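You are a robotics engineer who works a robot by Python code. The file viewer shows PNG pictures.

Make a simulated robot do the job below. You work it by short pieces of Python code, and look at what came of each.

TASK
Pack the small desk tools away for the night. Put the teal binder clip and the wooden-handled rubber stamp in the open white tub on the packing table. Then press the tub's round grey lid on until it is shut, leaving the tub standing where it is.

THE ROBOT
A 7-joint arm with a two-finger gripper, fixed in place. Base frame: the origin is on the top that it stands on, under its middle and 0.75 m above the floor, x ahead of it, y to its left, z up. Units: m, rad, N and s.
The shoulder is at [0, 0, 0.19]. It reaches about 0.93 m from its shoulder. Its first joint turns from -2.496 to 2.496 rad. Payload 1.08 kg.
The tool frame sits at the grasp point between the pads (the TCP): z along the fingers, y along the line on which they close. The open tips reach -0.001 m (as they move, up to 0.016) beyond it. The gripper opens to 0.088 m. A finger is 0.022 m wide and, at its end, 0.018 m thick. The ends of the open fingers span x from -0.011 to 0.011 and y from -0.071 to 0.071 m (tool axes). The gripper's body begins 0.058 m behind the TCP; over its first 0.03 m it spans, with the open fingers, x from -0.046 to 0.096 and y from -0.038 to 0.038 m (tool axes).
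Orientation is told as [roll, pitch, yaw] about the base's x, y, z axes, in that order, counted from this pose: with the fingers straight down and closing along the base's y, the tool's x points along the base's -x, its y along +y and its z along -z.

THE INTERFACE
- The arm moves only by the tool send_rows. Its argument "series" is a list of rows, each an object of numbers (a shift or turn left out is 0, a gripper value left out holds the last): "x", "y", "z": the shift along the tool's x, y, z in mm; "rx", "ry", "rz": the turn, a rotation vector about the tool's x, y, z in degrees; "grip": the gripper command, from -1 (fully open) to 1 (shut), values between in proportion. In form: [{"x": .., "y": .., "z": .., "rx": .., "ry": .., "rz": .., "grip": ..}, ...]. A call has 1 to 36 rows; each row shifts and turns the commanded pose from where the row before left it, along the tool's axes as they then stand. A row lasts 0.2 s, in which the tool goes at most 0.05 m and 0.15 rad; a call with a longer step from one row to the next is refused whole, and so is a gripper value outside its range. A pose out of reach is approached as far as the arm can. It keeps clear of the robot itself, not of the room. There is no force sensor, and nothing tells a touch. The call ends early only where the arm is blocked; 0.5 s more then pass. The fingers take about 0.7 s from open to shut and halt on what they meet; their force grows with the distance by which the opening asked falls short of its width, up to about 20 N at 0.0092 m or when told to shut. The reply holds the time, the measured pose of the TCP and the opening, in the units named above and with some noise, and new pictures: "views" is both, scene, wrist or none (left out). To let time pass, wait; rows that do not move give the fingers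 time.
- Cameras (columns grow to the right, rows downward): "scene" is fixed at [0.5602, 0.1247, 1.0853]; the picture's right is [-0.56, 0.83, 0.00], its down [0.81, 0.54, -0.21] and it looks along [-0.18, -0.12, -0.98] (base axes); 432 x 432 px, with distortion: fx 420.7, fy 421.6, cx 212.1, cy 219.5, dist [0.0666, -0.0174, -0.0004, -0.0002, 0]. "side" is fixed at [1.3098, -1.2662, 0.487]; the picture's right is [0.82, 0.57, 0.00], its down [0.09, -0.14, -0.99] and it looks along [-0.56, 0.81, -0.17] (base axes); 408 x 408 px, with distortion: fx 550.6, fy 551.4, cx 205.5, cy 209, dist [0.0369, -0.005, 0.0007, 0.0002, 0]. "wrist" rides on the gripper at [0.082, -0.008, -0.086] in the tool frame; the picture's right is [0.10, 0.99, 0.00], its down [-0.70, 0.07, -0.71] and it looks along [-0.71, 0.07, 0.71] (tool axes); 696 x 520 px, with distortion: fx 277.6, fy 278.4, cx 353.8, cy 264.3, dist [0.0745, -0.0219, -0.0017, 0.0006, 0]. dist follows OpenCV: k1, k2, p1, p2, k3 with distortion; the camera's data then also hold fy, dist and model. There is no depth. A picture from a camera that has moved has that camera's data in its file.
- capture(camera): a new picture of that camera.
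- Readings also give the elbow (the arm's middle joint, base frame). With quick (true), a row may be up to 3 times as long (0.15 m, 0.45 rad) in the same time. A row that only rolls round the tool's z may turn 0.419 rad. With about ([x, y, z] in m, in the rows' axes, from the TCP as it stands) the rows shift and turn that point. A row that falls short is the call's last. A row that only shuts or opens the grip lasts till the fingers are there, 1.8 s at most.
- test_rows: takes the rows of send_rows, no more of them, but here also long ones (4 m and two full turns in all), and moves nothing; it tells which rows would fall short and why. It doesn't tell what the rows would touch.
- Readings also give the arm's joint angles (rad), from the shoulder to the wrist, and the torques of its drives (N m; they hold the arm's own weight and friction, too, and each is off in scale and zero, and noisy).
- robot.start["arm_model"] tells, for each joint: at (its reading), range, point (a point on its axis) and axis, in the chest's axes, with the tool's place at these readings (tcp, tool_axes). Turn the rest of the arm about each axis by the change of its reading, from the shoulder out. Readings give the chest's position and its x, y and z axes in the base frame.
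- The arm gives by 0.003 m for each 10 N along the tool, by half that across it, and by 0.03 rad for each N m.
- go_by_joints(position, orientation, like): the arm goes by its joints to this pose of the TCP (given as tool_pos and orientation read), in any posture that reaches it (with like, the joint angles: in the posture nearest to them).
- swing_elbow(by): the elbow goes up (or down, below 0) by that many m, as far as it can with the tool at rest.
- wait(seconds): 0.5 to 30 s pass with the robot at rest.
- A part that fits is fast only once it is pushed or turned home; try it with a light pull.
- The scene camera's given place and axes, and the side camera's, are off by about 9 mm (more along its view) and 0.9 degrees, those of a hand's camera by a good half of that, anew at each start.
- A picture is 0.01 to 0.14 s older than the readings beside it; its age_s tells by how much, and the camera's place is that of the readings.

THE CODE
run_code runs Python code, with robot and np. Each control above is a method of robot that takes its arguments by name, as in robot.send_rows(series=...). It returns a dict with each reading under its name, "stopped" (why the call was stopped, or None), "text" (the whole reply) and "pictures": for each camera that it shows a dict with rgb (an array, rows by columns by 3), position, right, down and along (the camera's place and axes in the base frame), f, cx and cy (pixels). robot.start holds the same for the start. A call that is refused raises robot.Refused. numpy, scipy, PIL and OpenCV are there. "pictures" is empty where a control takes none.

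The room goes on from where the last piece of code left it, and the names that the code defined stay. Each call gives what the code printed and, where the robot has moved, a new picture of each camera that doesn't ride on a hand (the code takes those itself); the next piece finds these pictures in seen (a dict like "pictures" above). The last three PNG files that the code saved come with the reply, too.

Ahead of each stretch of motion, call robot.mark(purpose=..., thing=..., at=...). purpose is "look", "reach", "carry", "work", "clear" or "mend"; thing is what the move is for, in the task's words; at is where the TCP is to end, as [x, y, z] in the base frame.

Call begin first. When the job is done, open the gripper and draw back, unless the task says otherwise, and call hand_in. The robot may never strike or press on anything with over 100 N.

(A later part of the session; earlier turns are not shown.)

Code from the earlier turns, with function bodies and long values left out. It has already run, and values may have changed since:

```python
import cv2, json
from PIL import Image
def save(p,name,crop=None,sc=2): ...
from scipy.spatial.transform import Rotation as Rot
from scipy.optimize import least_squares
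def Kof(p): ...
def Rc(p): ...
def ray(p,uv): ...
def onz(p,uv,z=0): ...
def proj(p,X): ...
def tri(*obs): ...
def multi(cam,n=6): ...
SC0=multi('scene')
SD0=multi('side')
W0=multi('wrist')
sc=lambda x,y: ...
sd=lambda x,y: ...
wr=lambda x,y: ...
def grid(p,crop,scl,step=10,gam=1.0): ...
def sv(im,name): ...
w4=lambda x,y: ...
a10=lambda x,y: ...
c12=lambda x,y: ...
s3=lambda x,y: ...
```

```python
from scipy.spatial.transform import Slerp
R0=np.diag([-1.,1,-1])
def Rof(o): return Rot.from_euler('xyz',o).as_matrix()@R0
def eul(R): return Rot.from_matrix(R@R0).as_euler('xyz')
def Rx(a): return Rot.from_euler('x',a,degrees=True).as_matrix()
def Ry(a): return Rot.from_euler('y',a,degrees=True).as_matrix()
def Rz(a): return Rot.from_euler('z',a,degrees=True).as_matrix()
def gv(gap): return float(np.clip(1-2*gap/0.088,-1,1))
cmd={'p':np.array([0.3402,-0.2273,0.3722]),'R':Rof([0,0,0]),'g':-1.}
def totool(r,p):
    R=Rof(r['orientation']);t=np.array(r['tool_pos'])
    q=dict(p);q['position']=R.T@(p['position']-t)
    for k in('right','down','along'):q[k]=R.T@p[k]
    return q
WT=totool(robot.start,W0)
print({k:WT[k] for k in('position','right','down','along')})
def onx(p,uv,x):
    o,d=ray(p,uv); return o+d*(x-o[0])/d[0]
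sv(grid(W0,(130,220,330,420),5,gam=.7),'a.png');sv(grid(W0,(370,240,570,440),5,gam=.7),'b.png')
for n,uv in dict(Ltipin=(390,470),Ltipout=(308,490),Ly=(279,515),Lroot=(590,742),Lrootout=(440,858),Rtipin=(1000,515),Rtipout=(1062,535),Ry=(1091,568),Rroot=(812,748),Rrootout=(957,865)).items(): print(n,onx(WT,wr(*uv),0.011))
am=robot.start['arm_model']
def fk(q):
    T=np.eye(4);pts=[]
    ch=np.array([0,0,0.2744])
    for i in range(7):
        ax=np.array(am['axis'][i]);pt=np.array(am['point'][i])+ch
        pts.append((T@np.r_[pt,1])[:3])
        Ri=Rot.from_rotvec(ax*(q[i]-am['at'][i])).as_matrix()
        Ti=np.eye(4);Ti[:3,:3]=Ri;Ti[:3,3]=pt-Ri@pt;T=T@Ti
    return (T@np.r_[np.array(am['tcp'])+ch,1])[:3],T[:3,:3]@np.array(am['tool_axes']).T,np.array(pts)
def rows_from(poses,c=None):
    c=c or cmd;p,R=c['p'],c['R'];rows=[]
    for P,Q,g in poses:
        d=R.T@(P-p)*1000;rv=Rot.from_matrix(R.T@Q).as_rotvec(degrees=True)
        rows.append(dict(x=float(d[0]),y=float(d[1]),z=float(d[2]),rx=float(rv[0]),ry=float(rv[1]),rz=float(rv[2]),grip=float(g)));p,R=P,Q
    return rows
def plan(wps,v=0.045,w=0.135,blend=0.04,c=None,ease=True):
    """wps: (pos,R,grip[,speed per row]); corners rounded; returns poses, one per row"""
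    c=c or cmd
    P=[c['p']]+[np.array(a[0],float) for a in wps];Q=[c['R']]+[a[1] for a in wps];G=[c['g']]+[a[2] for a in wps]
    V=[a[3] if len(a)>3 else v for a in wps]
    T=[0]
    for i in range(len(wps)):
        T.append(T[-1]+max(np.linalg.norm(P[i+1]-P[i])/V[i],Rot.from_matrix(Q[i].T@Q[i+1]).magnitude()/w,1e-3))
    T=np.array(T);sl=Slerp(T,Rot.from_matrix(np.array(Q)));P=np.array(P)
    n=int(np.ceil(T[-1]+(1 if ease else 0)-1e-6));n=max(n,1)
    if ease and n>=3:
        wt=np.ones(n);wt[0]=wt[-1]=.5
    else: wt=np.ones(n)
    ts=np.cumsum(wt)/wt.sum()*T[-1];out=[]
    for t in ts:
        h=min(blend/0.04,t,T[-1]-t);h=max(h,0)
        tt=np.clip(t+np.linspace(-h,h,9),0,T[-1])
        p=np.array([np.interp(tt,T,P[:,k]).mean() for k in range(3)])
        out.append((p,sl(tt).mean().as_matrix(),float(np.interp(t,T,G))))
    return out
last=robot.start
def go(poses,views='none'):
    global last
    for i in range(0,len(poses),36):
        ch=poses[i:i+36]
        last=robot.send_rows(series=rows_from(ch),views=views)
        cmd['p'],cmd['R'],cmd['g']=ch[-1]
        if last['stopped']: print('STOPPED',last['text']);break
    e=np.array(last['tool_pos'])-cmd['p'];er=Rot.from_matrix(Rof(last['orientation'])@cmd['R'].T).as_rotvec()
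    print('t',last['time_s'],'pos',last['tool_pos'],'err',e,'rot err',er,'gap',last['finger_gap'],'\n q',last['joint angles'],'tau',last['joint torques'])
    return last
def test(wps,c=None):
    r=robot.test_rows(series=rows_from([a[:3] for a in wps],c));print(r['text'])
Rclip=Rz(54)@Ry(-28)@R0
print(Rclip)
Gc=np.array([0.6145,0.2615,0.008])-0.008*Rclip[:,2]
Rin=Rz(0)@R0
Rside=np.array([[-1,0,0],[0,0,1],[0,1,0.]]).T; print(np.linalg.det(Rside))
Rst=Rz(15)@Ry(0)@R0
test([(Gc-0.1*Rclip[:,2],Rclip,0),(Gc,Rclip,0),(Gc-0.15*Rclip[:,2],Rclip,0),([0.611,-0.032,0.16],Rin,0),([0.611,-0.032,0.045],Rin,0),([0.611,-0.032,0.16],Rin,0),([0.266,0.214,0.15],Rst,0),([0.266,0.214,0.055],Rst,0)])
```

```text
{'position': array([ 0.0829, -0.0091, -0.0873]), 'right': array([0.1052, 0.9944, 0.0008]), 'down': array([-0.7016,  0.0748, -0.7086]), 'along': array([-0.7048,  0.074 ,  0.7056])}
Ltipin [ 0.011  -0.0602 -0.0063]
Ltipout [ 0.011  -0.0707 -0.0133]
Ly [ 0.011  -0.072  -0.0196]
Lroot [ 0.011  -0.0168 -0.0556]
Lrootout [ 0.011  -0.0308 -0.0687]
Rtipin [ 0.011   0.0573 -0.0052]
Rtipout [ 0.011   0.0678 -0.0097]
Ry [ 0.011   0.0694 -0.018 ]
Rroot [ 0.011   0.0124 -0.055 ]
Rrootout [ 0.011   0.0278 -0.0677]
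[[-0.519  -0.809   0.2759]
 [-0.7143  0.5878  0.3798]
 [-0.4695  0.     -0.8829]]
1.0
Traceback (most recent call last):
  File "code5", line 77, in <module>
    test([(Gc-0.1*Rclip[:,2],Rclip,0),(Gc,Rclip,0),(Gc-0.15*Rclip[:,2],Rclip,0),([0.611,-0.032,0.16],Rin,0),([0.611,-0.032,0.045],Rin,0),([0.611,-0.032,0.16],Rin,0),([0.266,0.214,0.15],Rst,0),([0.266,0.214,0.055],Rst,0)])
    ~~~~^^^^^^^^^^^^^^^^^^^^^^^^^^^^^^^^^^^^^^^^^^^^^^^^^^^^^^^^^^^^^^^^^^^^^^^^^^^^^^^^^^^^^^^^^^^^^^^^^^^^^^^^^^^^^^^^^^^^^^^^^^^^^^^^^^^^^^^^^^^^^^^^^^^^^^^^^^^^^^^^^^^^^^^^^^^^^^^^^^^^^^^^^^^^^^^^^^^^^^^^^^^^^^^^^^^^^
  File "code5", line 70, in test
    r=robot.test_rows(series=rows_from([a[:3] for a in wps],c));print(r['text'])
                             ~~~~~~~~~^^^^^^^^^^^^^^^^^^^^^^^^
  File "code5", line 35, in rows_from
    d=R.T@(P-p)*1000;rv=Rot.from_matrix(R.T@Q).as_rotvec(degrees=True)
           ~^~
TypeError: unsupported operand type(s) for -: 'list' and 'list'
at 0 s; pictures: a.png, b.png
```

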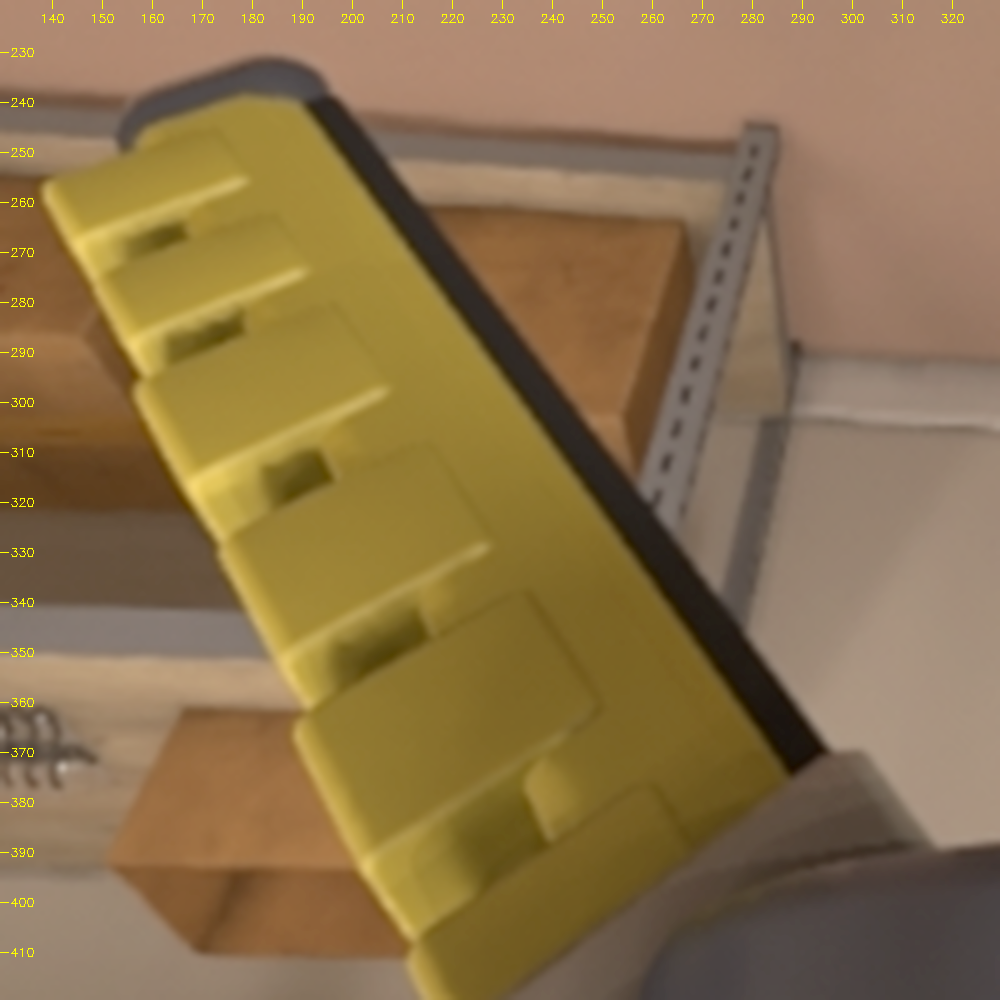

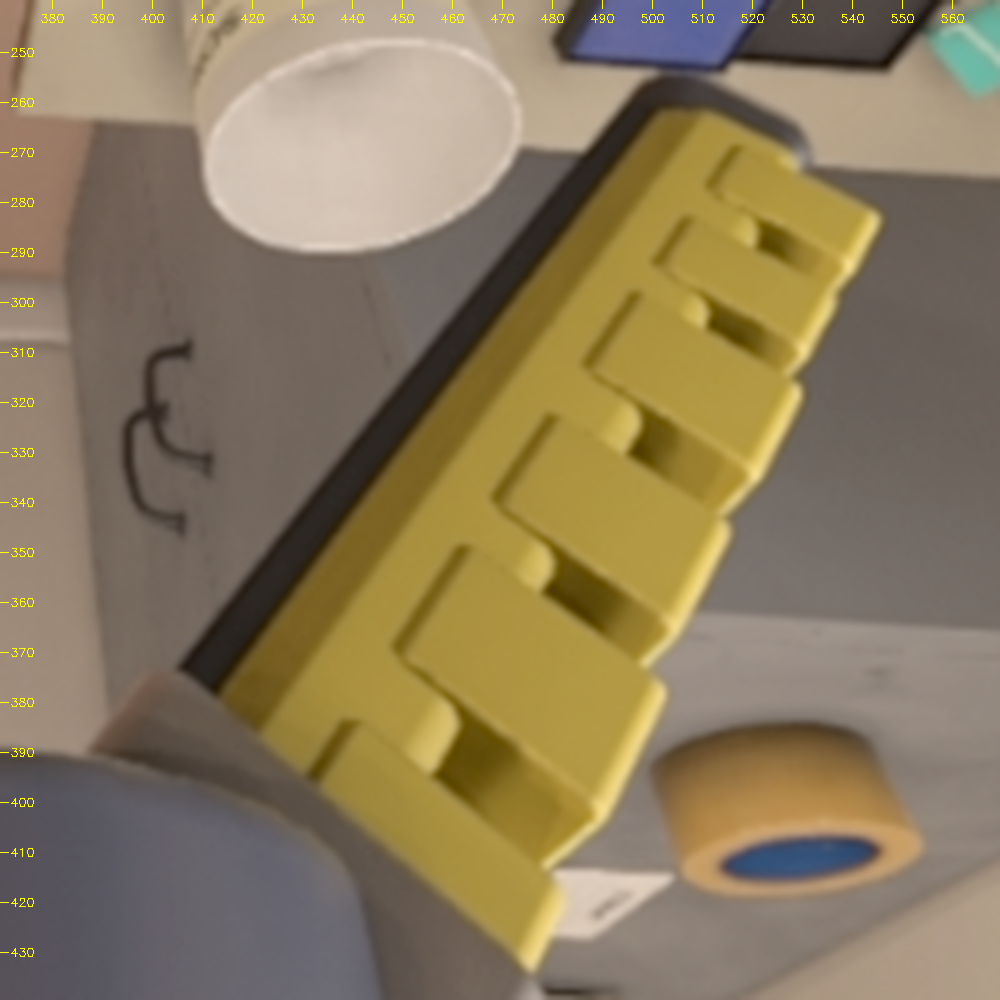

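```python
def test(wps,c=None):
    r=robot.test_rows(series=rows_from([(np.array(a[0],float),a[1],a[2]) for a in wps],c));print(r['text'])
Rclip=Rz(54)@Ry(-22)@R0
J=np.array([0.600,0.243,0]);u=np.array([0.588,0.809,0])
Gc=J+0.022*u+[0,0,0.0195]
Rin=Rz(20)@R0
Rside=np.array([[-1,0,0],[0,0,1],[0,1,0.]]).T
Rst=Rz(15)@R0
test([(Gc-0.1*Rclip[:,2],Rclip,0),(Gc,Rclip,0),(Gc-0.15*Rclip[:,2],Rclip,0),([0.611,-0.032,0.16],Rin,0),([0.611,-0.032,0.045],Rin,0),([0.611,-0.032,0.16],Rin,0),([0.266,0.214,0.15],Rst,0),([0.266,0.214,0.055],Rst,0)])
from scipy.optimize import minimize
lo=np.array(am['range'])[:,0];hi=np.array(am['range'])[:,1]
def ik(p,R,q0,wt=0.01):
    def f(q):
        P,Q,_=fk(q);return np.r_[(P-p),0.3*Rot.from_matrix(Q@R.T).as_rotvec(),wt*0.1*(q-q0)*[1,3,4,4,1,3,1]]
    r=least_squares(f,np.clip(q0,lo+1e-3,hi-1e-3),bounds=(lo,hi));return r.x,np.linalg.norm(r.fun[:6])
q=np.array(am['at'])
def follow(wps,q,c=None):
    for i,(p,R,g) in enumerate(plan(wps,c=c)):
        q,e=ik(p,R,q)
        if e>2e-3: print('short',i,p,e)
    return q
for yaw in (0,-20,-40,-60):
  for sgn in (1,-1):
    Rs=Rz(yaw)@Rside@Rz(0 if sgn==1 else 180)
    print('yaw',yaw,'camera side',Rs[:,0])
    Rv=Rz(0)@R0
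    test([([0.35,-0.1,0.1],Rv,0),([0.35,-0.25,0.08],Rs,0),([0.35,-0.165,0.005],Rs,0),([0.35,-0.165,0.14],Rs,0),(np.array([0.611,-0.032,0.11])-0.06*Rs[:,2],Rs,0)])
```

```text
would fall short: row 2, 4, 5, 6 (row 2: joint 2 at its end (1 is at the shoulder); short by 0.005 m and 0.0 rad; another posture of the arm reaches the last pose)
yaw 0 camera side [-1.  0.  0.]
would fall short: row 2, 3, 4, 5 (row 2: joint 6 at its end (1 is at the shoulder); short by 0.033 m and 0.349 rad; no clear posture reaches the last pose from here)
yaw 0 camera side [1. 0. 0.]
would fall short: row 2, 3, 4, 5 (row 2: joint 6 at its end (1 is at the shoulder); short by 0.088 m and 1.815 rad; no clear posture reaches the last pose from here)
yaw -20 camera side [-0.9397  0.342   0.    ]
would fall short: row 2, 5 (row 2: joint 2, 6 at its end (1 is at the shoulder); short by 0.004 m and 0.035 rad; no clear posture reaches the last pose from here; it does with the tool turned by [0.0, 0.0, -0.262] rad about the base axes)
yaw -20 camera side [ 0.9397 -0.342   0.    ]
would fall short: row 5 (row 5: joint 2 at its end (1 is at the shoulder); short by 0.041 m and 0.0 rad; no clear posture reaches the last pose from here; it does with the tool turned by [0.0, 0.0, -0.262] rad about the base axes)
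yaw -40 camera side [-0.766   0.6428  0.    ]
every row is in reach
yaw -40 camera side [ 0.766  -0.6428  0.    ]
would fall short: row 2 (row 2: joint 4 at its end (1 is at the shoulder); short by 0.103 m and 1.78 rad; another posture of the arm reaches the last pose)
yaw -60 camera side [-0.5    0.866  0.   ]
every row is in reach
yaw -60 camera side [ 0.5   -0.866  0.   ]
would fall short: row 2, 3, 4, 5 (row 2: joint 4 at its end (1 is at the shoulder); short by 0.106 m and 1.71 rad; another posture of the arm reaches the last pose)
at 0 s; pictures: scene, side
```

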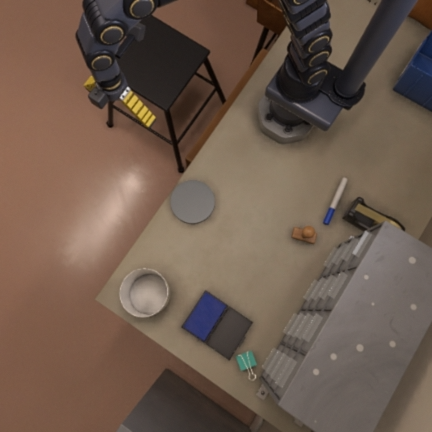

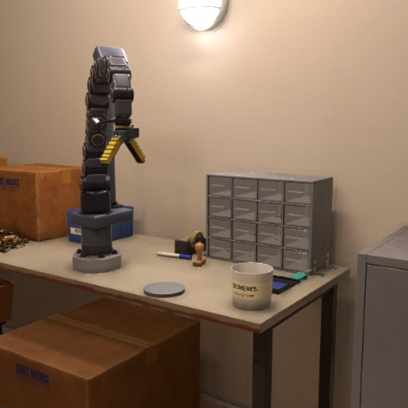

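```python
def ikbest(p,R,q0=None,n=1):
    q0=np.array(am['at']) if q0 is None else q0
    q=q0.copy()
    for k in range(4): q,e=ik(np.array(p,float),R,q,wt=0.01/(1+3*k))
    return q,e
qg=np.array([0,0.55,0,0.0,0,0.4,0])
for tilt in (0,5,10,15,20,25,30):
    out=[]
    for z in (0.045,0.105,0.15,0.2):
        q,e=ikbest([0.611,-0.032,z],Ry(-tilt)@R0,qg);out.append((z,round(e,4)))
    print('tub tilt',tilt,out,q)
for tilt in (22,25,28,32):
    R=Rz(54)@Ry(-tilt)@R0
    q,e=ikbest(Gc,R,qg);print('clip',tilt,e,q);print(fk(q)[2][3:])
for tilt in (0,10):
    q,e=ikbest([0.266,0.214,0.055],Rz(15)@Ry(-tilt)@R0);print('stamp',e,q)
for z in (0.045,0.105,0.15):
  for tilt in (0,5,10,15):
    print(z,tilt,end=' ');test([([0.611,-0.032,z],Ry(-tilt)@R0,0)])
```

```text
tub tilt 0 [(0.045, np.float64(0.0821)), (0.105, np.float64(0.0699)), (0.15, np.float64(0.0643)), (0.2, np.float64(0.0616))] [ 0.0528  0.431  -0.0003 -0.0219  0.0001  0.6113 -0.0523]
tub tilt 5 [(0.045, np.float64(0.0699)), (0.105, np.float64(0.0573)), (0.15, np.float64(0.0514)), (0.2, np.float64(0.0485))] [ 0.054   0.432   0.0003 -0.0219  0.0046  0.5887 -0.0531]
tub tilt 10 [(0.045, np.float64(0.0581)), (0.105, np.float64(0.0449)), (0.15, np.float64(0.0387)), (0.2, np.float64(0.0356))] [ 0.0553  0.4335  0.0008 -0.0219  0.0094  0.5655 -0.0544]
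tub tilt 15 [(0.045, np.float64(0.0468)), (0.105, np.float64(0.0329)), (0.15, np.float64(0.0263)), (0.2, np.float64(0.0229))] [ 0.0566  0.4356  0.0014 -0.0219  0.0145  0.5416 -0.0562]
tub tilt 20 [(0.045, np.float64(0.0361)), (0.105, np.float64(0.0213)), (0.15, np.float64(0.0142)), (0.2, np.float64(0.0104))] [ 0.0581  0.4382  0.0019 -0.0219  0.0201  0.5167 -0.0586]
tub tilt 25 [(0.045, np.float64(0.026)), (0.105, np.float64(0.0103)), (0.15, np.float64(0.0026)), (0.2, np.float64(0.0))] [ 0.0587  0.4183  0.0033  0.023   0.0261  0.4532 -0.0653]
tub tilt 30 [(0.045, np.float64(0.0167)), (0.105, np.float64(0.0)), (0.15, np.float64(0.0)), (0.2, np.float64(0.0))] [ 0.0615  0.3826  0.0038  0.1021  0.036   0.3545 -0.0785]
clip 22 0.09546794909970299 [-0.3497  0.5428  0.0186 -0.0201  0.2224  0.3881 -0.6567]
[[0.302  0.1027 0.2746]
 [0.3553 0.1199 0.2759]
 [0.4768 0.1766 0.2052]
 [0.4968 0.1957 0.1519]]
clip 25 0.09122080438110242 [-0.3418  0.5457  0.0214 -0.0195  0.261   0.375  -0.6828]
[[0.3022 0.0989 0.2721]
 [0.3558 0.1154 0.2727]
 [0.4765 0.1729 0.2012]
 [0.4977 0.1938 0.1491]]
clip 28 0.08731069958330288 [-0.3338  0.5488  0.0244 -0.0187  0.3024  0.362  -0.7122]
[[0.3023 0.0951 0.2694]
 [0.3561 0.1108 0.2693]
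 [0.4759 0.1692 0.197 ]
 [0.4983 0.192  0.1462]]
clip 32 0.08266758363388854 [-0.3228  0.5532  0.0286 -0.0175  0.363   0.3447 -0.7574]
[[0.3023 0.0897 0.2654]
 [0.3564 0.1044 0.2644]
 [0.4749 0.1642 0.1911]
 [0.4988 0.1894 0.1422]]
stamp 1.629499816718175e-09 [-0.5378  0.3717 -0.1264  0.3998  0.2683  0.1428  0.2588]
stamp 2.8298382940216904e-08 [-0.4691  0.3737 -0.1707  0.4435  0.6824  0.031  -0.1478]
0.045 0 would fall short: row 1 (row 1: the arm can't take that pose from this posture; short by 0.012 m and 0.0 rad; no clear posture reaches the last pose from here; it does with the tool turned by [0.192, -0.192, 0.0] rad about the base axes)
0.045 5 every row is in reach
0.045 10 every row is in reach
0.045 15 every row is in reach
0.105 0 would fall short: row 1 (row 1: the arm can't take that pose from this posture; short by 0.012 m and 0.0 rad; no clear posture reaches the last pose from here; it does with the tool turned by [0.192, -0.192, 0.0] rad about the base axes)
0.105 5 every row is in reach
0.105 10 every row is in reach
0.105 15 every row is in reach
0.15 0 would fall short: row 1 (row 1: the arm can't take that pose from this posture; short by 0.015 m and 0.0 rad; no clear posture reaches the last pose from here; it does with the tool turned by [0.192, -0.192, 0.0] rad about the base axes)
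0.15 5 every row is in reach
0.15 10 every row is in reach
0.15 15 every row is in reach
at 0 s; pictures: scene, side
```

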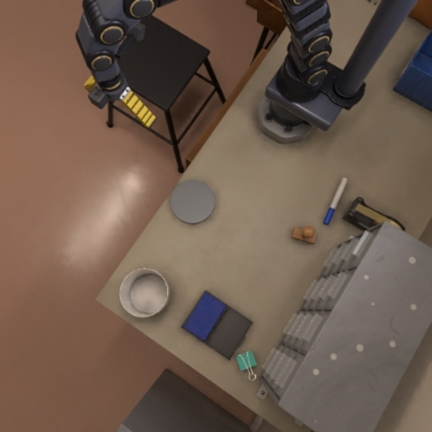

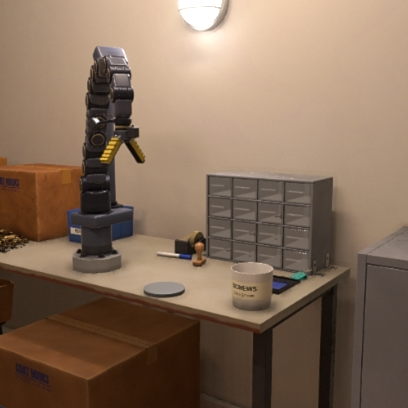

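```python
for tilt in (24,26,28,30,33):
    R=Rz(54)@Ry(-tilt)@R0
    for d in (0,0.008):
        G=Gc+d*np.array([0.92,0.39,0])+[0,0,-0.002]
        print(tilt,d,end=' ');test([(G-0.16*R[:,2],R,0),(G-0.08*R[:,2],R,0),(G,R,0)])
```

```text
24 0 every row is in reach
24 0.008 would fall short: row 3 (row 3: joint 2 at its end (1 is at the shoulder); short by 0.014 m and 0.0 rad; no clear posture reaches the last pose from here; it does with the tool turned by [-0.14, -0.192, -0.105] rad about the base axes)
26 0 every row is in reach
26 0.008 would fall short: row 3 (row 3: joint 2 at its end (1 is at the shoulder); short by 0.005 m and 0.0 rad; another posture of the arm reaches the last pose)
28 0 every row is in reach
28 0.008 every row is in reach
30 0 every row is in reach
30 0.008 every row is in reach
33 0 every row is in reach
33 0.008 every row is in reach
at 0 s; pictures: scene, side
```

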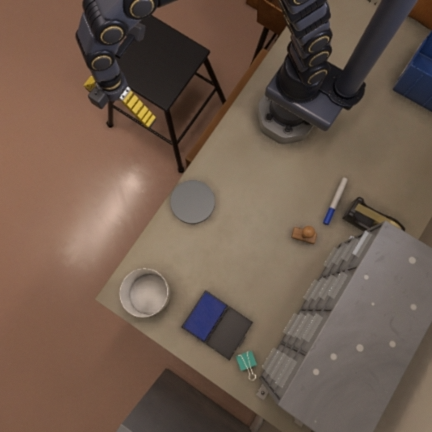

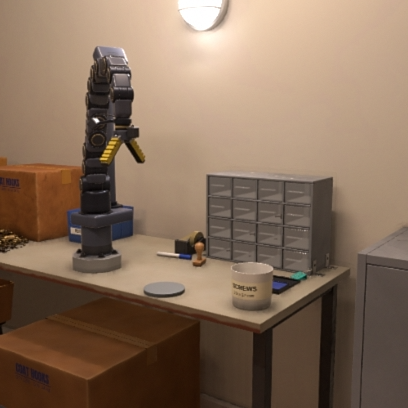

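```python
Rclip=Rz(54)@Ry(-28)@R0
Gc=J+0.021*u+[0,0,0.0195]
zc=Rclip[:,2]
ps=plan([(Gc-0.15*zc+[0,-0.01,0.0],Rclip,gv(0.044)),(Gc-0.07*zc,Rclip,gv(0.044),0.03)])
print(len(ps),robot.test_rows(series=rows_from(ps))['text'])
robot.mark(purpose='reach',thing='teal binder clip',at=Gc.tolist())
r=go(ps);print(r['elbow'])
W1=multi('wrist',4);r1=last
save(W1,'w.png',None,2)
```

```text
16 every row is in reach
t 3.7 pos [0.594, 0.2333, 0.0824] err [ 0.001  -0.0001  0.0011] rot err [0.0039 0.0015 0.0004] gap 0.0454 
 q [-0.403, 0.456, 0.101, 0.171, 0.424, 0.253, -1.007] tau [0.16, -9.3, -0.64, -1.93, 0.3, -0.12, -0.03]
[0.3833, 0.1102, 0.3685]
at 4 s; pictures: scene, side, w.png
```

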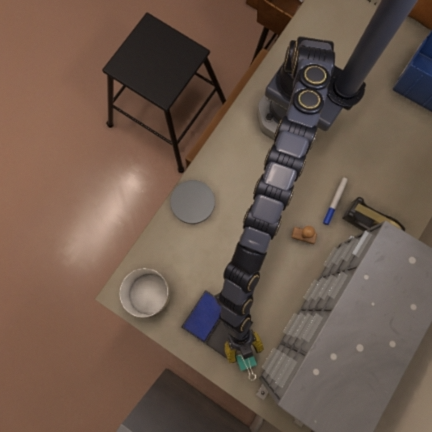

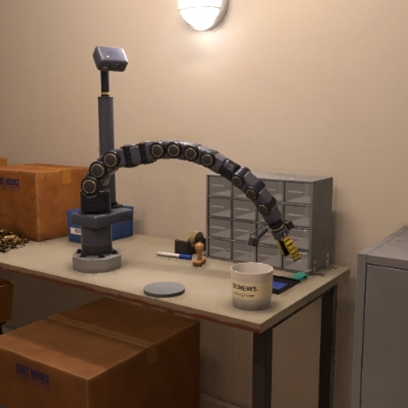

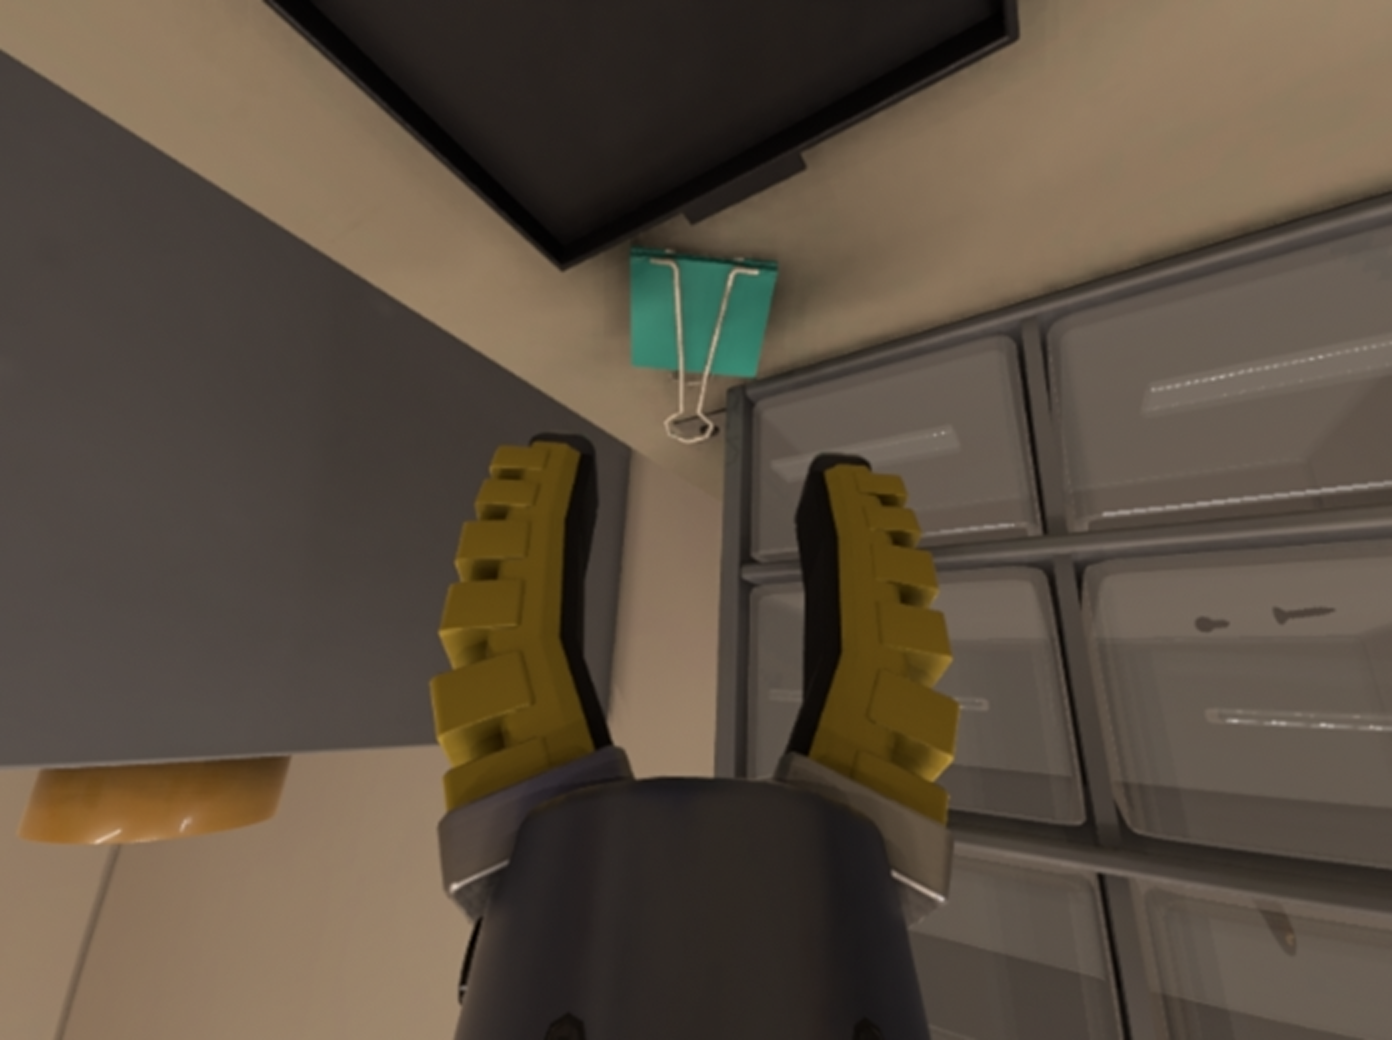

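```python
sv(grid(W1,(240,100,460,290),6,gam=.7),'a.png')
WT1=totool(r1,W1)
for n,uv in dict(Ltipin=(592,447),Ltipout=(530,440),Ly=(492,452),Lk=(583,640),Lko=(439,631),Lko2=(429,683),Rtipin=(810,462),Rtipout=(870,462),Ry=(905,478),Rk=(838,655),Rko=(953,655),Rko2=(959,708)).items(): print(n,onx(WT1,wr(*uv),0.011))
for n,uv,z in [('jawA',(631,250),.002),('jawB',(778,264),.002),('spB',(756,377),.018),('spA',(632,364),.018),('loop',(689,428),.028),('padc',(562,270),.007),('padc2',(1019,39),.007),('cab',(745,385),0),('cab2',(1392,194),0),('tab1',(692,224),.007),('tab2',(806,166),.007)]:
    print('w',n,onz(W1,wr(*uv),z))
for n,a,b,c in [('jawA',(631,250),(258,361),(782,990)),('jawB',(778,264),(414,304),(866,943)),('spB',(756,377),(470,450),(908,993)),('spA',(632,364),(312,512),(821,1038)),('loop',(689,428),(422,570),(888,1048)),('padc',(562,270),(194,407),(751,1017)),('padc2',(1019,39),(432,18),(889,846))]:
    print(n,tri((W1,wr(*a)),(SC0,a10(*b)),(W0,w4(*c))))
```

```text
Ltipin [ 0.011  -0.0229  0.005 ]
Ltipout [ 0.011  -0.0353  0.0055]
Ly [ 0.011  -0.0414  0.0007]
Lk [ 0.011  -0.0175 -0.0408]
Lko [ 0.011  -0.0378 -0.0405]
Lko2 [ 0.011  -0.0363 -0.0486]
Rtipin [0.011  0.0226 0.0061]
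Rtipout [0.011  0.0358 0.0077]
Ry [0.011  0.0423 0.0032]
Rk [ 0.011   0.0207 -0.0409]
Rko [ 0.011   0.0389 -0.0395]
Rko2 [ 0.011   0.0369 -0.0483]
w jawA [0.6214 0.2343 0.002 ]
w jawB [0.5875 0.258  0.002 ]
w spB [0.6065 0.2838 0.018 ]
w spA [0.6391 0.259  0.018 ]
w loop [0.6352 0.2884 0.028 ]
w padc [0.6397 0.227  0.007 ]
w padc2 [0.5279 0.2258 0.007 ]
w cab [0.6259 0.3126 0.    ]
w cab2 [0.4569 0.3097 0.    ]
w tab1 [0.5988 0.2308 0.007 ]
w tab2 [0.5685 0.2299 0.007 ]
jawA (array([0.6147, 0.228 , 0.0093]), [array([ 1.5, -1.2]), array([-0.4,  0.2]), array([0.3, 0.2])])
jawB (array([0.5834, 0.2527, 0.0065]), [array([ 3. , -2.3]), array([-0.6,  0.4]), array([0.4, 0.4])])
spB (array([0.603, 0.28 , 0.02 ]), [array([ 2.2, -1.5]), array([-0.4,  0.3]), array([0.2, 0.5])])
spA (array([0.6354, 0.256 , 0.0208]), [array([ 1.2, -0. ]), array([-0.4,  0.1]), array([0.1, 0. ])])
loop (array([0.6309, 0.2832, 0.0308]), [array([ 1. , -0.7]), array([-0.3,  0.1]), array([0.3, 0.2])])
padc (array([0.6317, 0.2206, 0.0135]), [array([ 0.8, -2.8]), array([-0.3,  0.1]), array([0.5, 0.5])])
padc2 (array([0.5253, 0.2211, 0.0102]), [array([  9.4, -11.5]), array([-0.4,  1.1]), array([0.7, 0.5])])
at 4 s; pictures: a.png
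```

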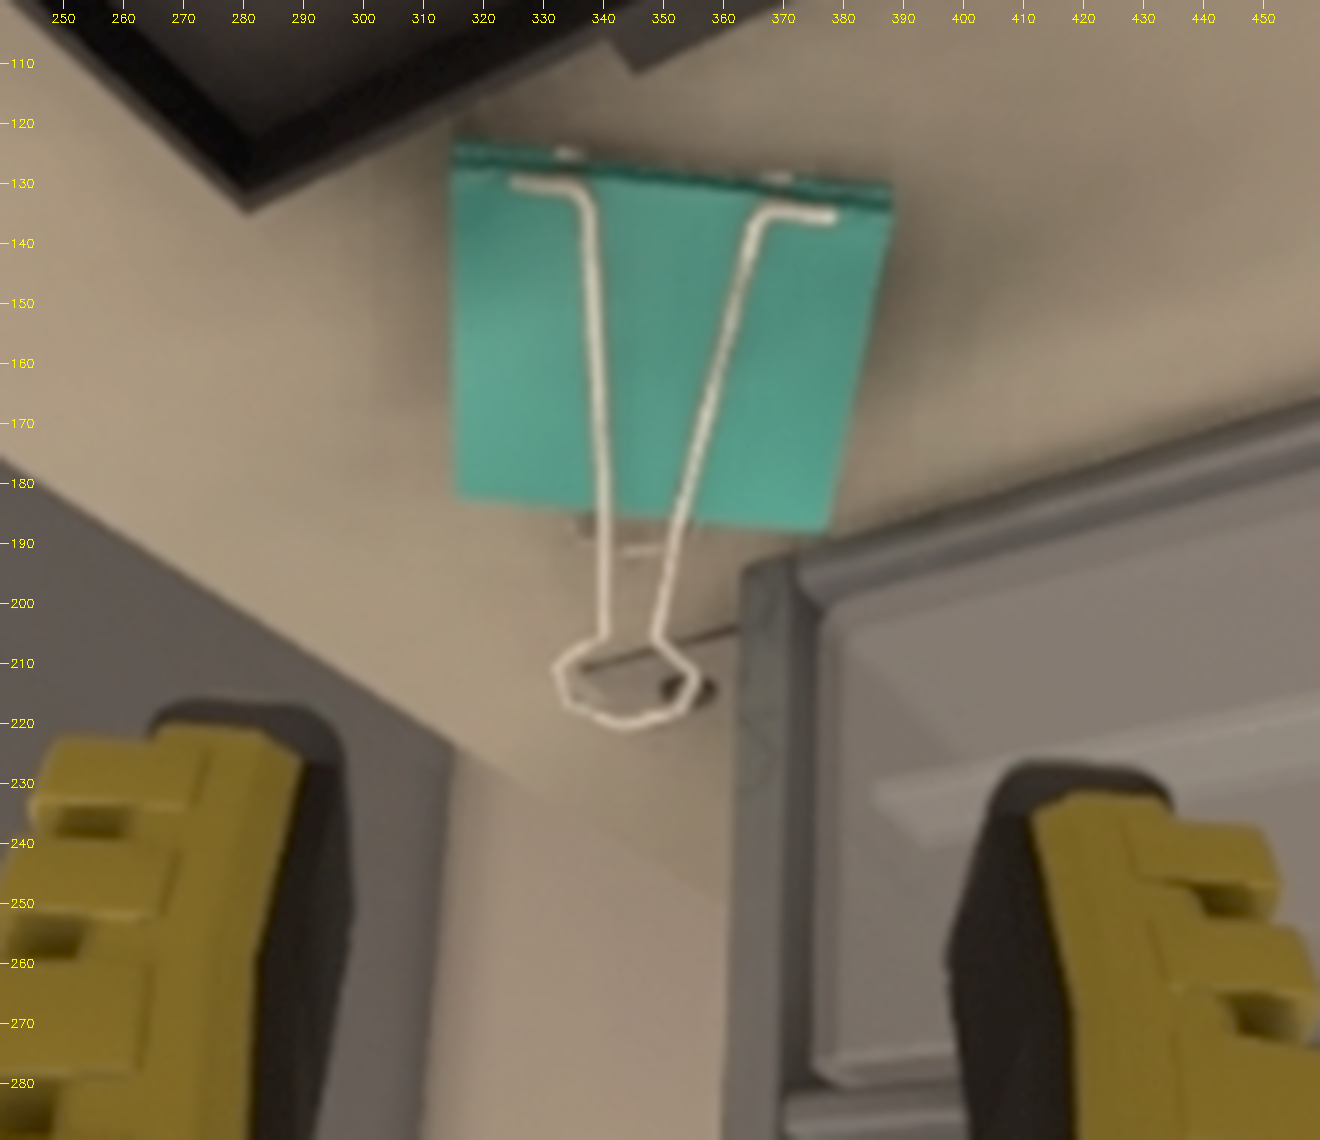

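```python
a5=lambda x,y:((x+.5)/5-.5+130,(y+.5)/5-.5+220)
b5=lambda x,y:((x+.5)/5-.5+370,(y+.5)/5-.5+240)
a6=lambda x,y:((x+.5)/6-.5+240,(y+.5)/6-.5+100)
for uv in [(230,60),(270,56),(305,66),(328,90)]: print('open L',onx(WT,a5(*uv),0.011))
for uv in [(645,82),(675,74),(710,80)]: print('open R',onx(WT,b5(*uv),0.011))
for uv in [(180,700),(250,699),(310,706),(340,735)]: print('now L',onx(WT1,a6(*uv),0.011))
for uv in [(1000,775),(1030,761),(1100,763),(1150,775)]: print('now R',onx(WT1,a6(*uv),0.011))
print('far pad edge', onx(WT1,a6(355,915),-0.009),onx(WT1,a6(947,955),-0.009))
```

```text
open L [ 0.011  -0.067  -0.0055]
open L [ 0.011  -0.0647 -0.0047]
open L [ 0.011  -0.062  -0.0055]
open L [ 0.011  -0.0595 -0.0079]
open R [ 0.011   0.0571 -0.0045]
open R [ 0.011   0.0601 -0.0032]
open R [ 0.011   0.0628 -0.0036]
now L [ 0.011  -0.0339  0.0081]
now L [ 0.011  -0.0294  0.0089]
now L [ 0.011  -0.0253  0.0088]
now L [ 0.011  -0.0228  0.0058]
now R [0.011  0.0234 0.0076]
now R [0.011  0.0259 0.0095]
now R [0.011  0.0311 0.0099]
now R [0.011  0.0346 0.0089]
far pad edge [-0.009  -0.023   0.0093] [-0.009   0.0243  0.0098]
at 4 s; pictures: none, as the robot has not moved
```

```python
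J=np.array([0.6044,0.2461,0]);
Gc=J+0.020*u+[0,0,0.017]-np.array([0.0007,0,0])
ps=plan([(Gc-0.035*zc,Rclip,gv(0.051),0.025),(Gc,Rclip,gv(0.051),0.014)],blend=0.01)
print(len(ps),robot.test_rows(series=rows_from(ps))['text'])
robot.mark(purpose='reach',thing='teal binder clip',at=Gc.tolist())
r=go(ps)
W2=multi('wrist',2);r2=last
save(W2,'w.png',(170,100,530,400),3)
```

```text
6 every row is in reach
t 5.5 pos [0.6147, 0.2626, 0.0157] err [-0.0008  0.0003 -0.0013] rot err [ 0.0045 -0.0011  0.0015] gap 0.0528 
 q [-0.422, 0.592, 0.082, 0.016, 0.417, 0.318, -0.86] tau [0.37, -9.86, -0.37, -2.65, 0.39, -0.2, -0.13]
at 5 s; pictures: scene, side, w.png
```

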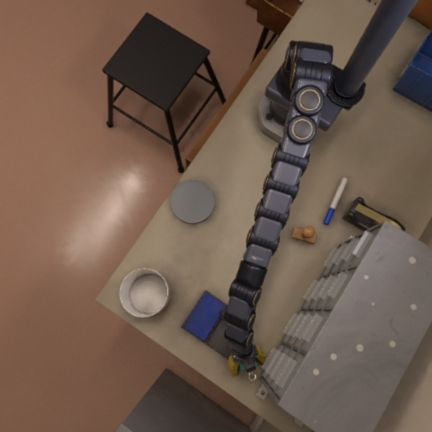

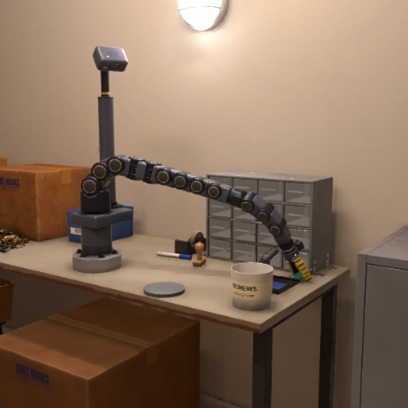

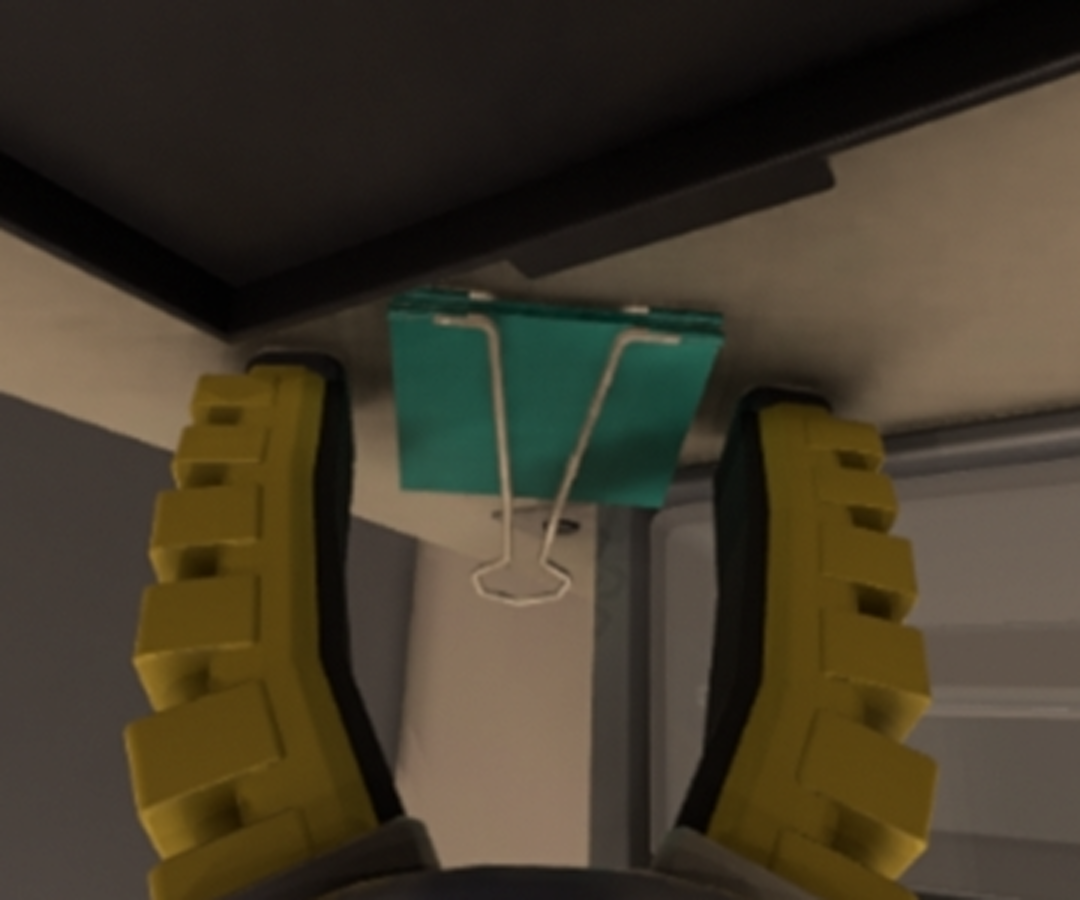

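```python
robot.mark(purpose='reach',thing='teal binder clip',at=Gc.tolist())
r=go([(cmd['p'],Rclip,gv(0.028))])
W3=multi('wrist',2);r3=last
save(W3,'w.png',(170,100,530,400),3)
WT3=totool(r3,W3)
```

```text
t 6.0 pos [0.6157, 0.2628, 0.0174] err [0.0002 0.0005 0.0004] rot err [ 0.0014 -0.0054  0.0026] gap 0.0363 
 q [-0.426, 0.588, 0.084, 0.021, 0.41, 0.314, -0.86] tau [0.71, -6.95, 0.23, -0.47, 0.14, 0.03, -0.13]
at 6 s; pictures: scene, side, w.png
```

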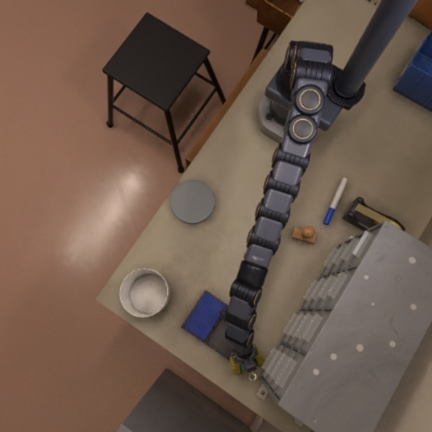

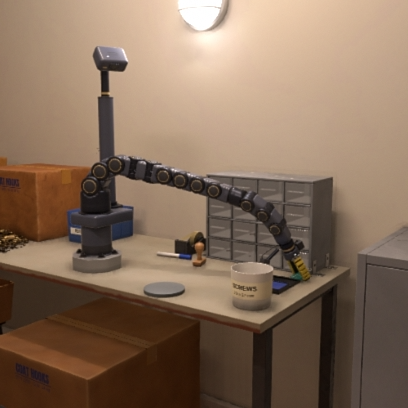

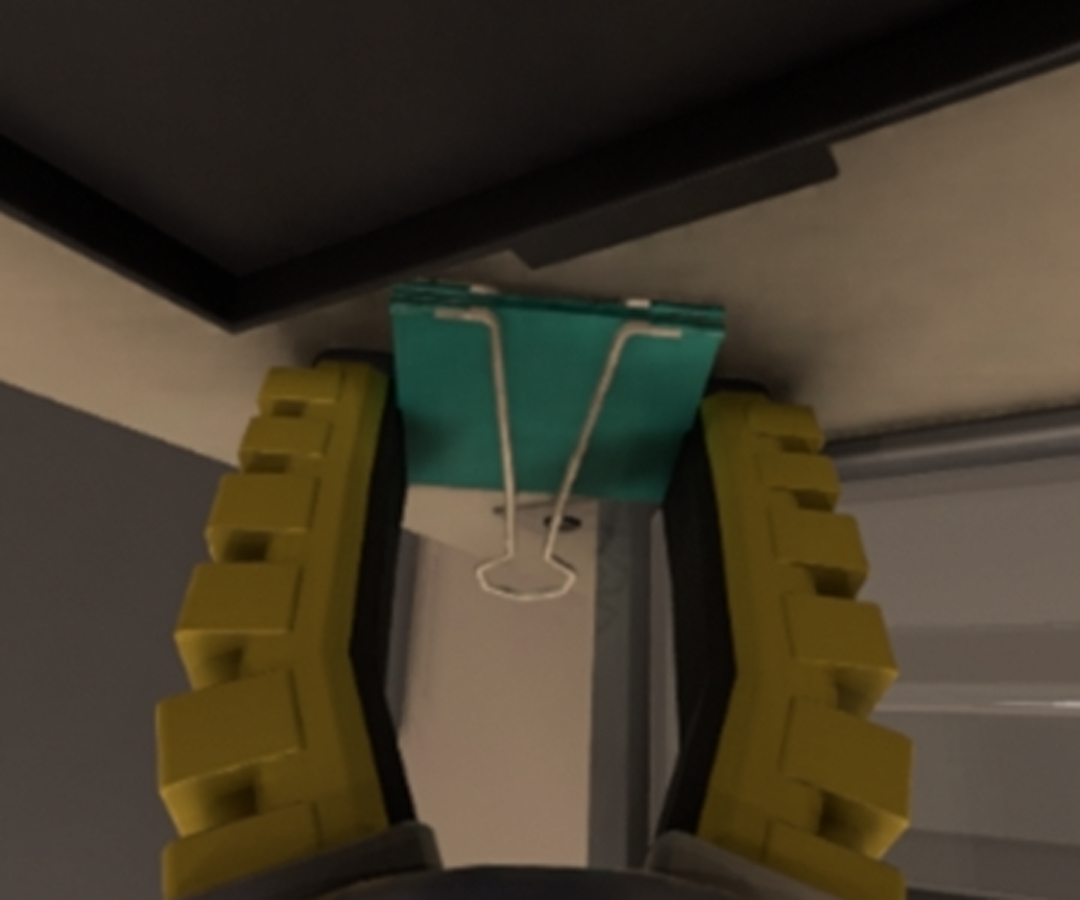

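```python
TUB=np.array([0.6115,-0.0325,0])
Rin=Rz(0)@Ry(-7)@R0
g=cmd['g']
Pin=TUB+[0.008,0,0.036]
wps=[(Gc+[-0.010,-0.014,0.05],Rclip,g,0.03),(np.array([0.592,0.14,0.15]),Rz(36)@Ry(-22)@R0,g),(TUB+[0.0,0.0,0.16],Rin,g),(TUB+[0.002,0,0.145],Rin,g,0.02)]
ps=plan(wps,blend=0.03)
print(len(ps),robot.test_rows(series=rows_from(ps))['text'])
test(wps+[(Pin,Rin,g)])
for p in ps: print(p[0])
```

```text
12 every row is in reach
every row is in reach
[0.6127 0.2585 0.0307]
[0.6074 0.2486 0.0579]
[0.6026 0.225  0.0846]
[0.5984 0.1911 0.1108]
[0.5944 0.1569 0.1361]
[0.5942 0.1233 0.15  ]
[0.5976 0.0902 0.1529]
[0.6014 0.0572 0.1548]
[0.6051 0.0241 0.1567]
[ 0.6088 -0.0087  0.1585]
[ 0.6122 -0.0314  0.1538]
[ 0.6135 -0.0325  0.145 ]
at 6 s; pictures: scene, side
```

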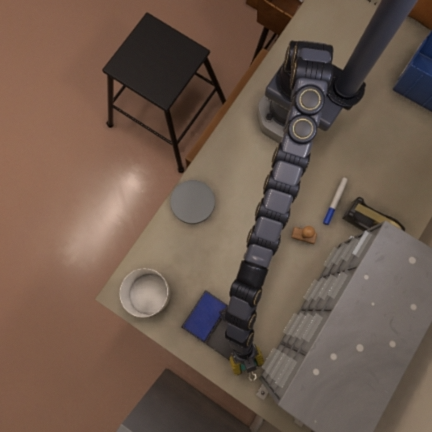

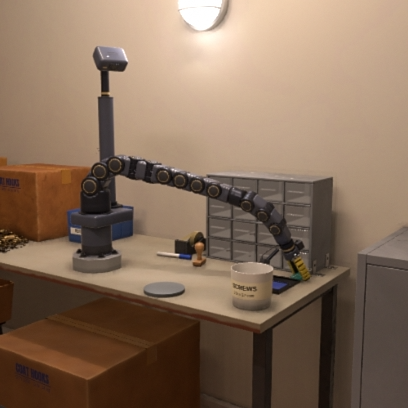

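```python
robot.mark(purpose='carry',thing='teal binder clip',at=Pin.tolist())
r=go(ps)
W4=multi('wrist',4);r4=last
save(W4,'w.png',None,2)
```

```text
t 8.8 pos [0.6133, -0.0327, 0.1457] err [-0.0002 -0.0002  0.0007] rot err [ 0.005  -0.0008  0.0006] gap 0.0304 
 q [-0.209, 0.487, 0.182, 0.016, -0.014, 0.496, -0.155] tau [0.23, -9.69, -0.71, -2.45, 0.04, -0.09, -0.13]
at 9 s; pictures: scene, side, w.png
```

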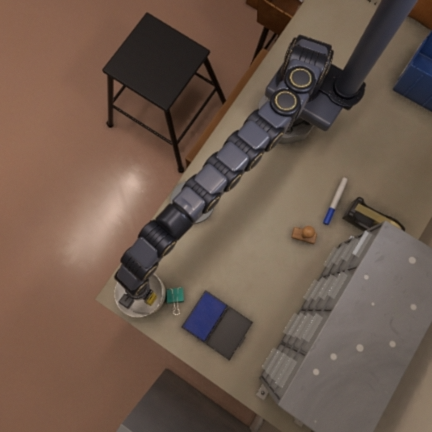

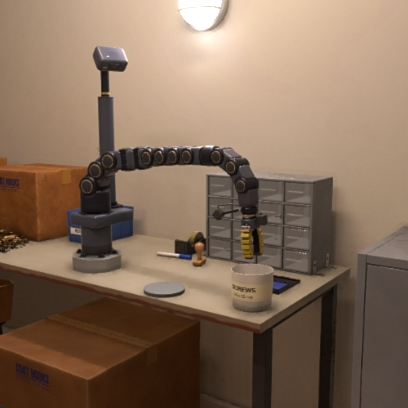

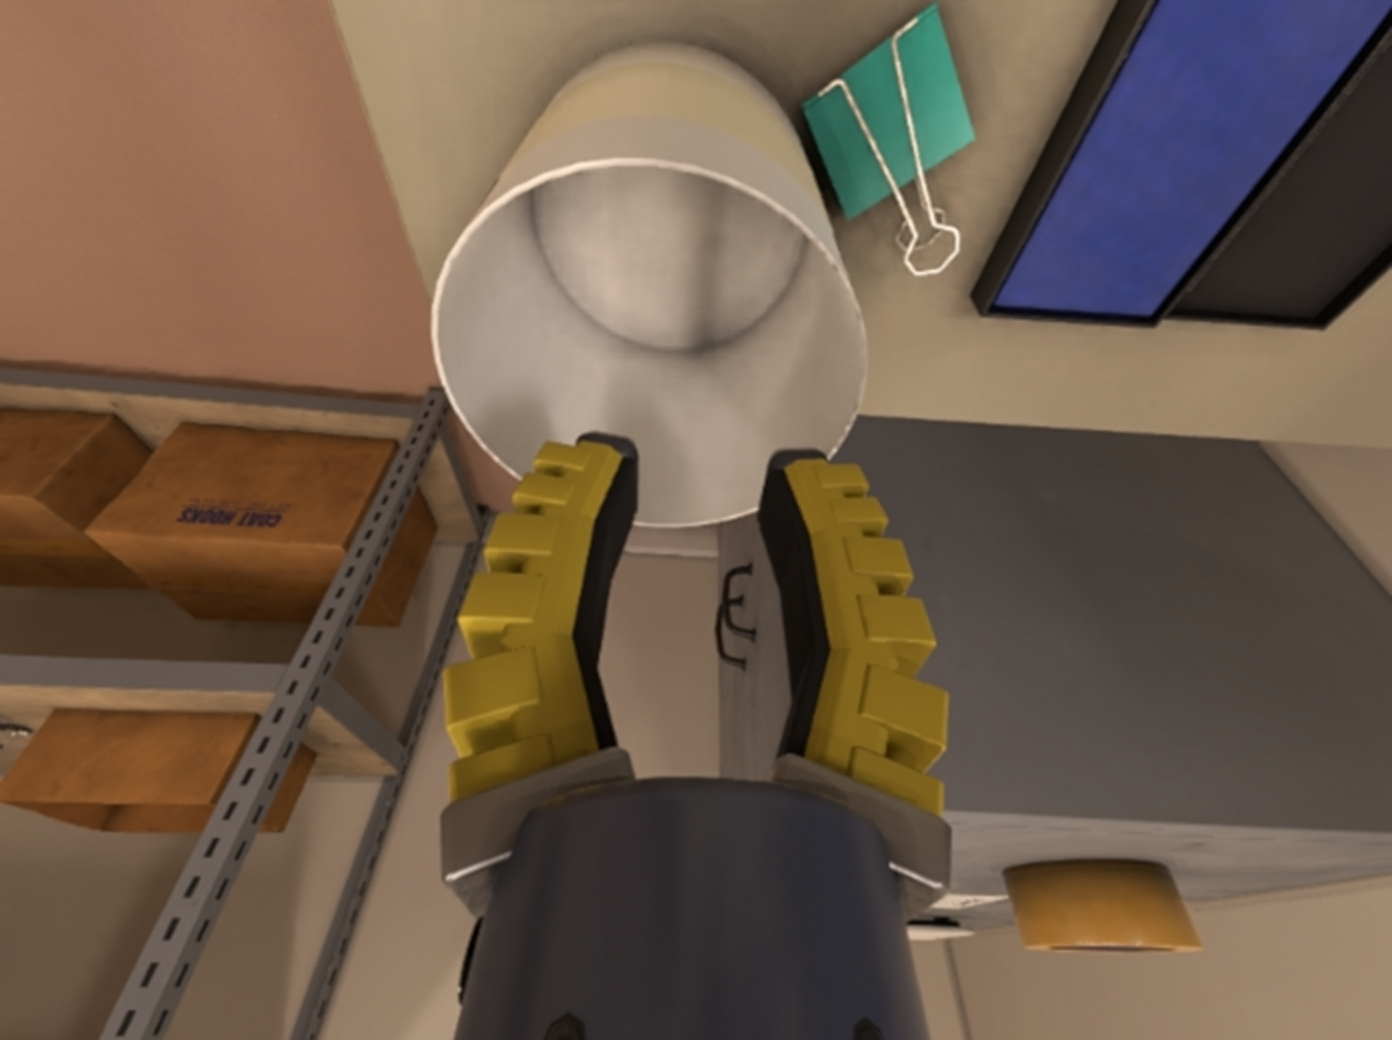

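```python
SC1=multi('scene');SD1=multi('side')
sv(np.hstack([grid(SC0,(100,250,260,380),5,gam=.8),grid(SC1,(100,250,260,380),5,gam=.8)]),'a.png')
sv(np.hstack([grid(SD0,(200,190,320,320),6,gam=.8),grid(SD1,(200,190,320,320),6,gam=.8)]),'b.png')
sv(grid(W4,(370,0,540,170),7,gam=.8),'c.png')
for n,uv,z in [('jawA',(802,105),.002),('jawB',(937,3),.002),('spB',(975,138),.018),('spA',(848,220),.018),('loopend',(934,272),.032),('padc',(971,297),.0),('padctop',(985,316),.012),('pad2',(1120,0),0),('padlidc',(1326,330),.007)]:
    print('w',n,onz(W4,wr(*uv),z))
def edgepts(p,c,rad,z,n=120,rng=3.,mode='ridge',chan=None,mask=None):
    im=p['rgb'].astype(np.float32);im=im.mean(2) if chan is None else chan(im)
    out=[]
    for a in np.linspace(0,2*np.pi,n,endpoint=False):
        e=np.array([np.cos(a),np.sin(a),0]);X=np.array([c[0],c[1],z])+rad*e
        t=np.array([-e[1],e[0],0])
        u0,u1,u2=proj(p,[X,X+0.001*t,X+0.001*e]);tt=(u1-u0)/np.linalg.norm(u1-u0);nn=np.array([tt[1],-tt[0]])
        if nn@(u2-u0)<0: nn=-nn
        if mask is not None and not mask(u0,a): continue
        s=np.arange(-rng,rng+.01,.1);pp=u0+s[:,None]*nn
        if pp.min()<1 or pp[:,0].max()>im.shape[1]-2 or pp[:,1].max()>im.shape[0]-2: continue
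        from scipy.ndimage import map_coordinates,gaussian_filter1d
        v=np.mean([map_coordinates(im,(pp+k*tt).T[::-1],order=3,prefilter=True) for k in (0,)],0)
        if mode=='ridge': f=-gaussian_filter1d(v,6,order=2,mode='nearest')
        elif mode=='abs': f=np.abs(gaussian_filter1d(v,4,order=1,mode='nearest'))
        elif mode=='fall': f=-gaussian_filter1d(v,4,order=1,mode='nearest')
        else: f=gaussian_filter1d(v,4,order=1,mode='nearest')
        i=np.argmax(f)
        if 3<i<len(s)-4: out.append(pp[i])
    return np.array(out)
def fitcirc(obs,c0,rad=None,z=None):
    rays=[(ray(p,uv),p['f']) for p,pts in obs for uv in pts]
    O=np.array([r[0][0] for r in rays]);D=np.array([r[0][1] for r in rays])
    def f(x):
        zz=x[2] if z is None else z;rr=x[3] if rad is None else rad
        P=O+D*((zz-O[:,2])/D[:,2])[:,None]
        return np.r_[(np.hypot(P[:,0]-x[0],P[:,1]-x[1])-rr)*1000,1e-3*(x[2:]-c0[2:])]
    r=least_squares(f,c0,loss='soft_l1',f_scale=.4);x=r.x.copy()
    if z is not None:x[2]=z
    if rad is not None:x[3]=rad
    return x,float(np.median(np.abs(r.fun)))
pts=[wr(*a) for a in [(640,161),(540,179),(470,228),(435,320),(455,400),(515,472),(670,526),(730,520),(850,430),(866,350),(845,272),(790,214),(715,176)]]
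for z in (0.094,0.097,0.1): print(fitcirc([(W4,pts)],np.array([.611,-.04,.097,.056]),z=z))
e0=edgepts(SC0,[.610,-.031],.0555,.097);print(fitcirc([(SC0,e0)],np.array([.611,-.03,.097,.056]),z=0.097))
e00=edgepts(W0,[.611,-.034],.0555,.097,rng=4);print(fitcirc([(W0,e00)],np.array([.611,-.03,.097,.056]),z=0.097))
```

```text
w jawA [ 0.5816 -0.0083  0.002 ]
w jawB [0.5556 0.024  0.002 ]
w spB [0.5806 0.0437 0.018 ]
w spA [0.6065 0.0125 0.018 ]
w loopend [0.6142 0.0429 0.032 ]
w padc [0.6385 0.077  0.    ]
w padctop [0.6394 0.0799 0.012 ]
w pad2 [0.5509 0.0757 0.    ]
w padlidc [0.6369 0.2224 0.007 ]
(array([ 0.6271, -0.0474,  0.094 ,  0.0586]), 0.19555278269848403)
(array([ 0.6246, -0.0473,  0.097 ,  0.0572]), 0.1921986649513832)
(array([ 0.6222, -0.0472,  0.1   ,  0.0558]), 0.1888022970659986)
(array([ 0.6101, -0.0326,  0.097 ,  0.0543]), 0.20705852097118588)
(array([ 0.6187, -0.033 ,  0.097 ,  0.0558]), 0.1538831515601538)
at 9 s; pictures: a.png, b.png, c.png
```

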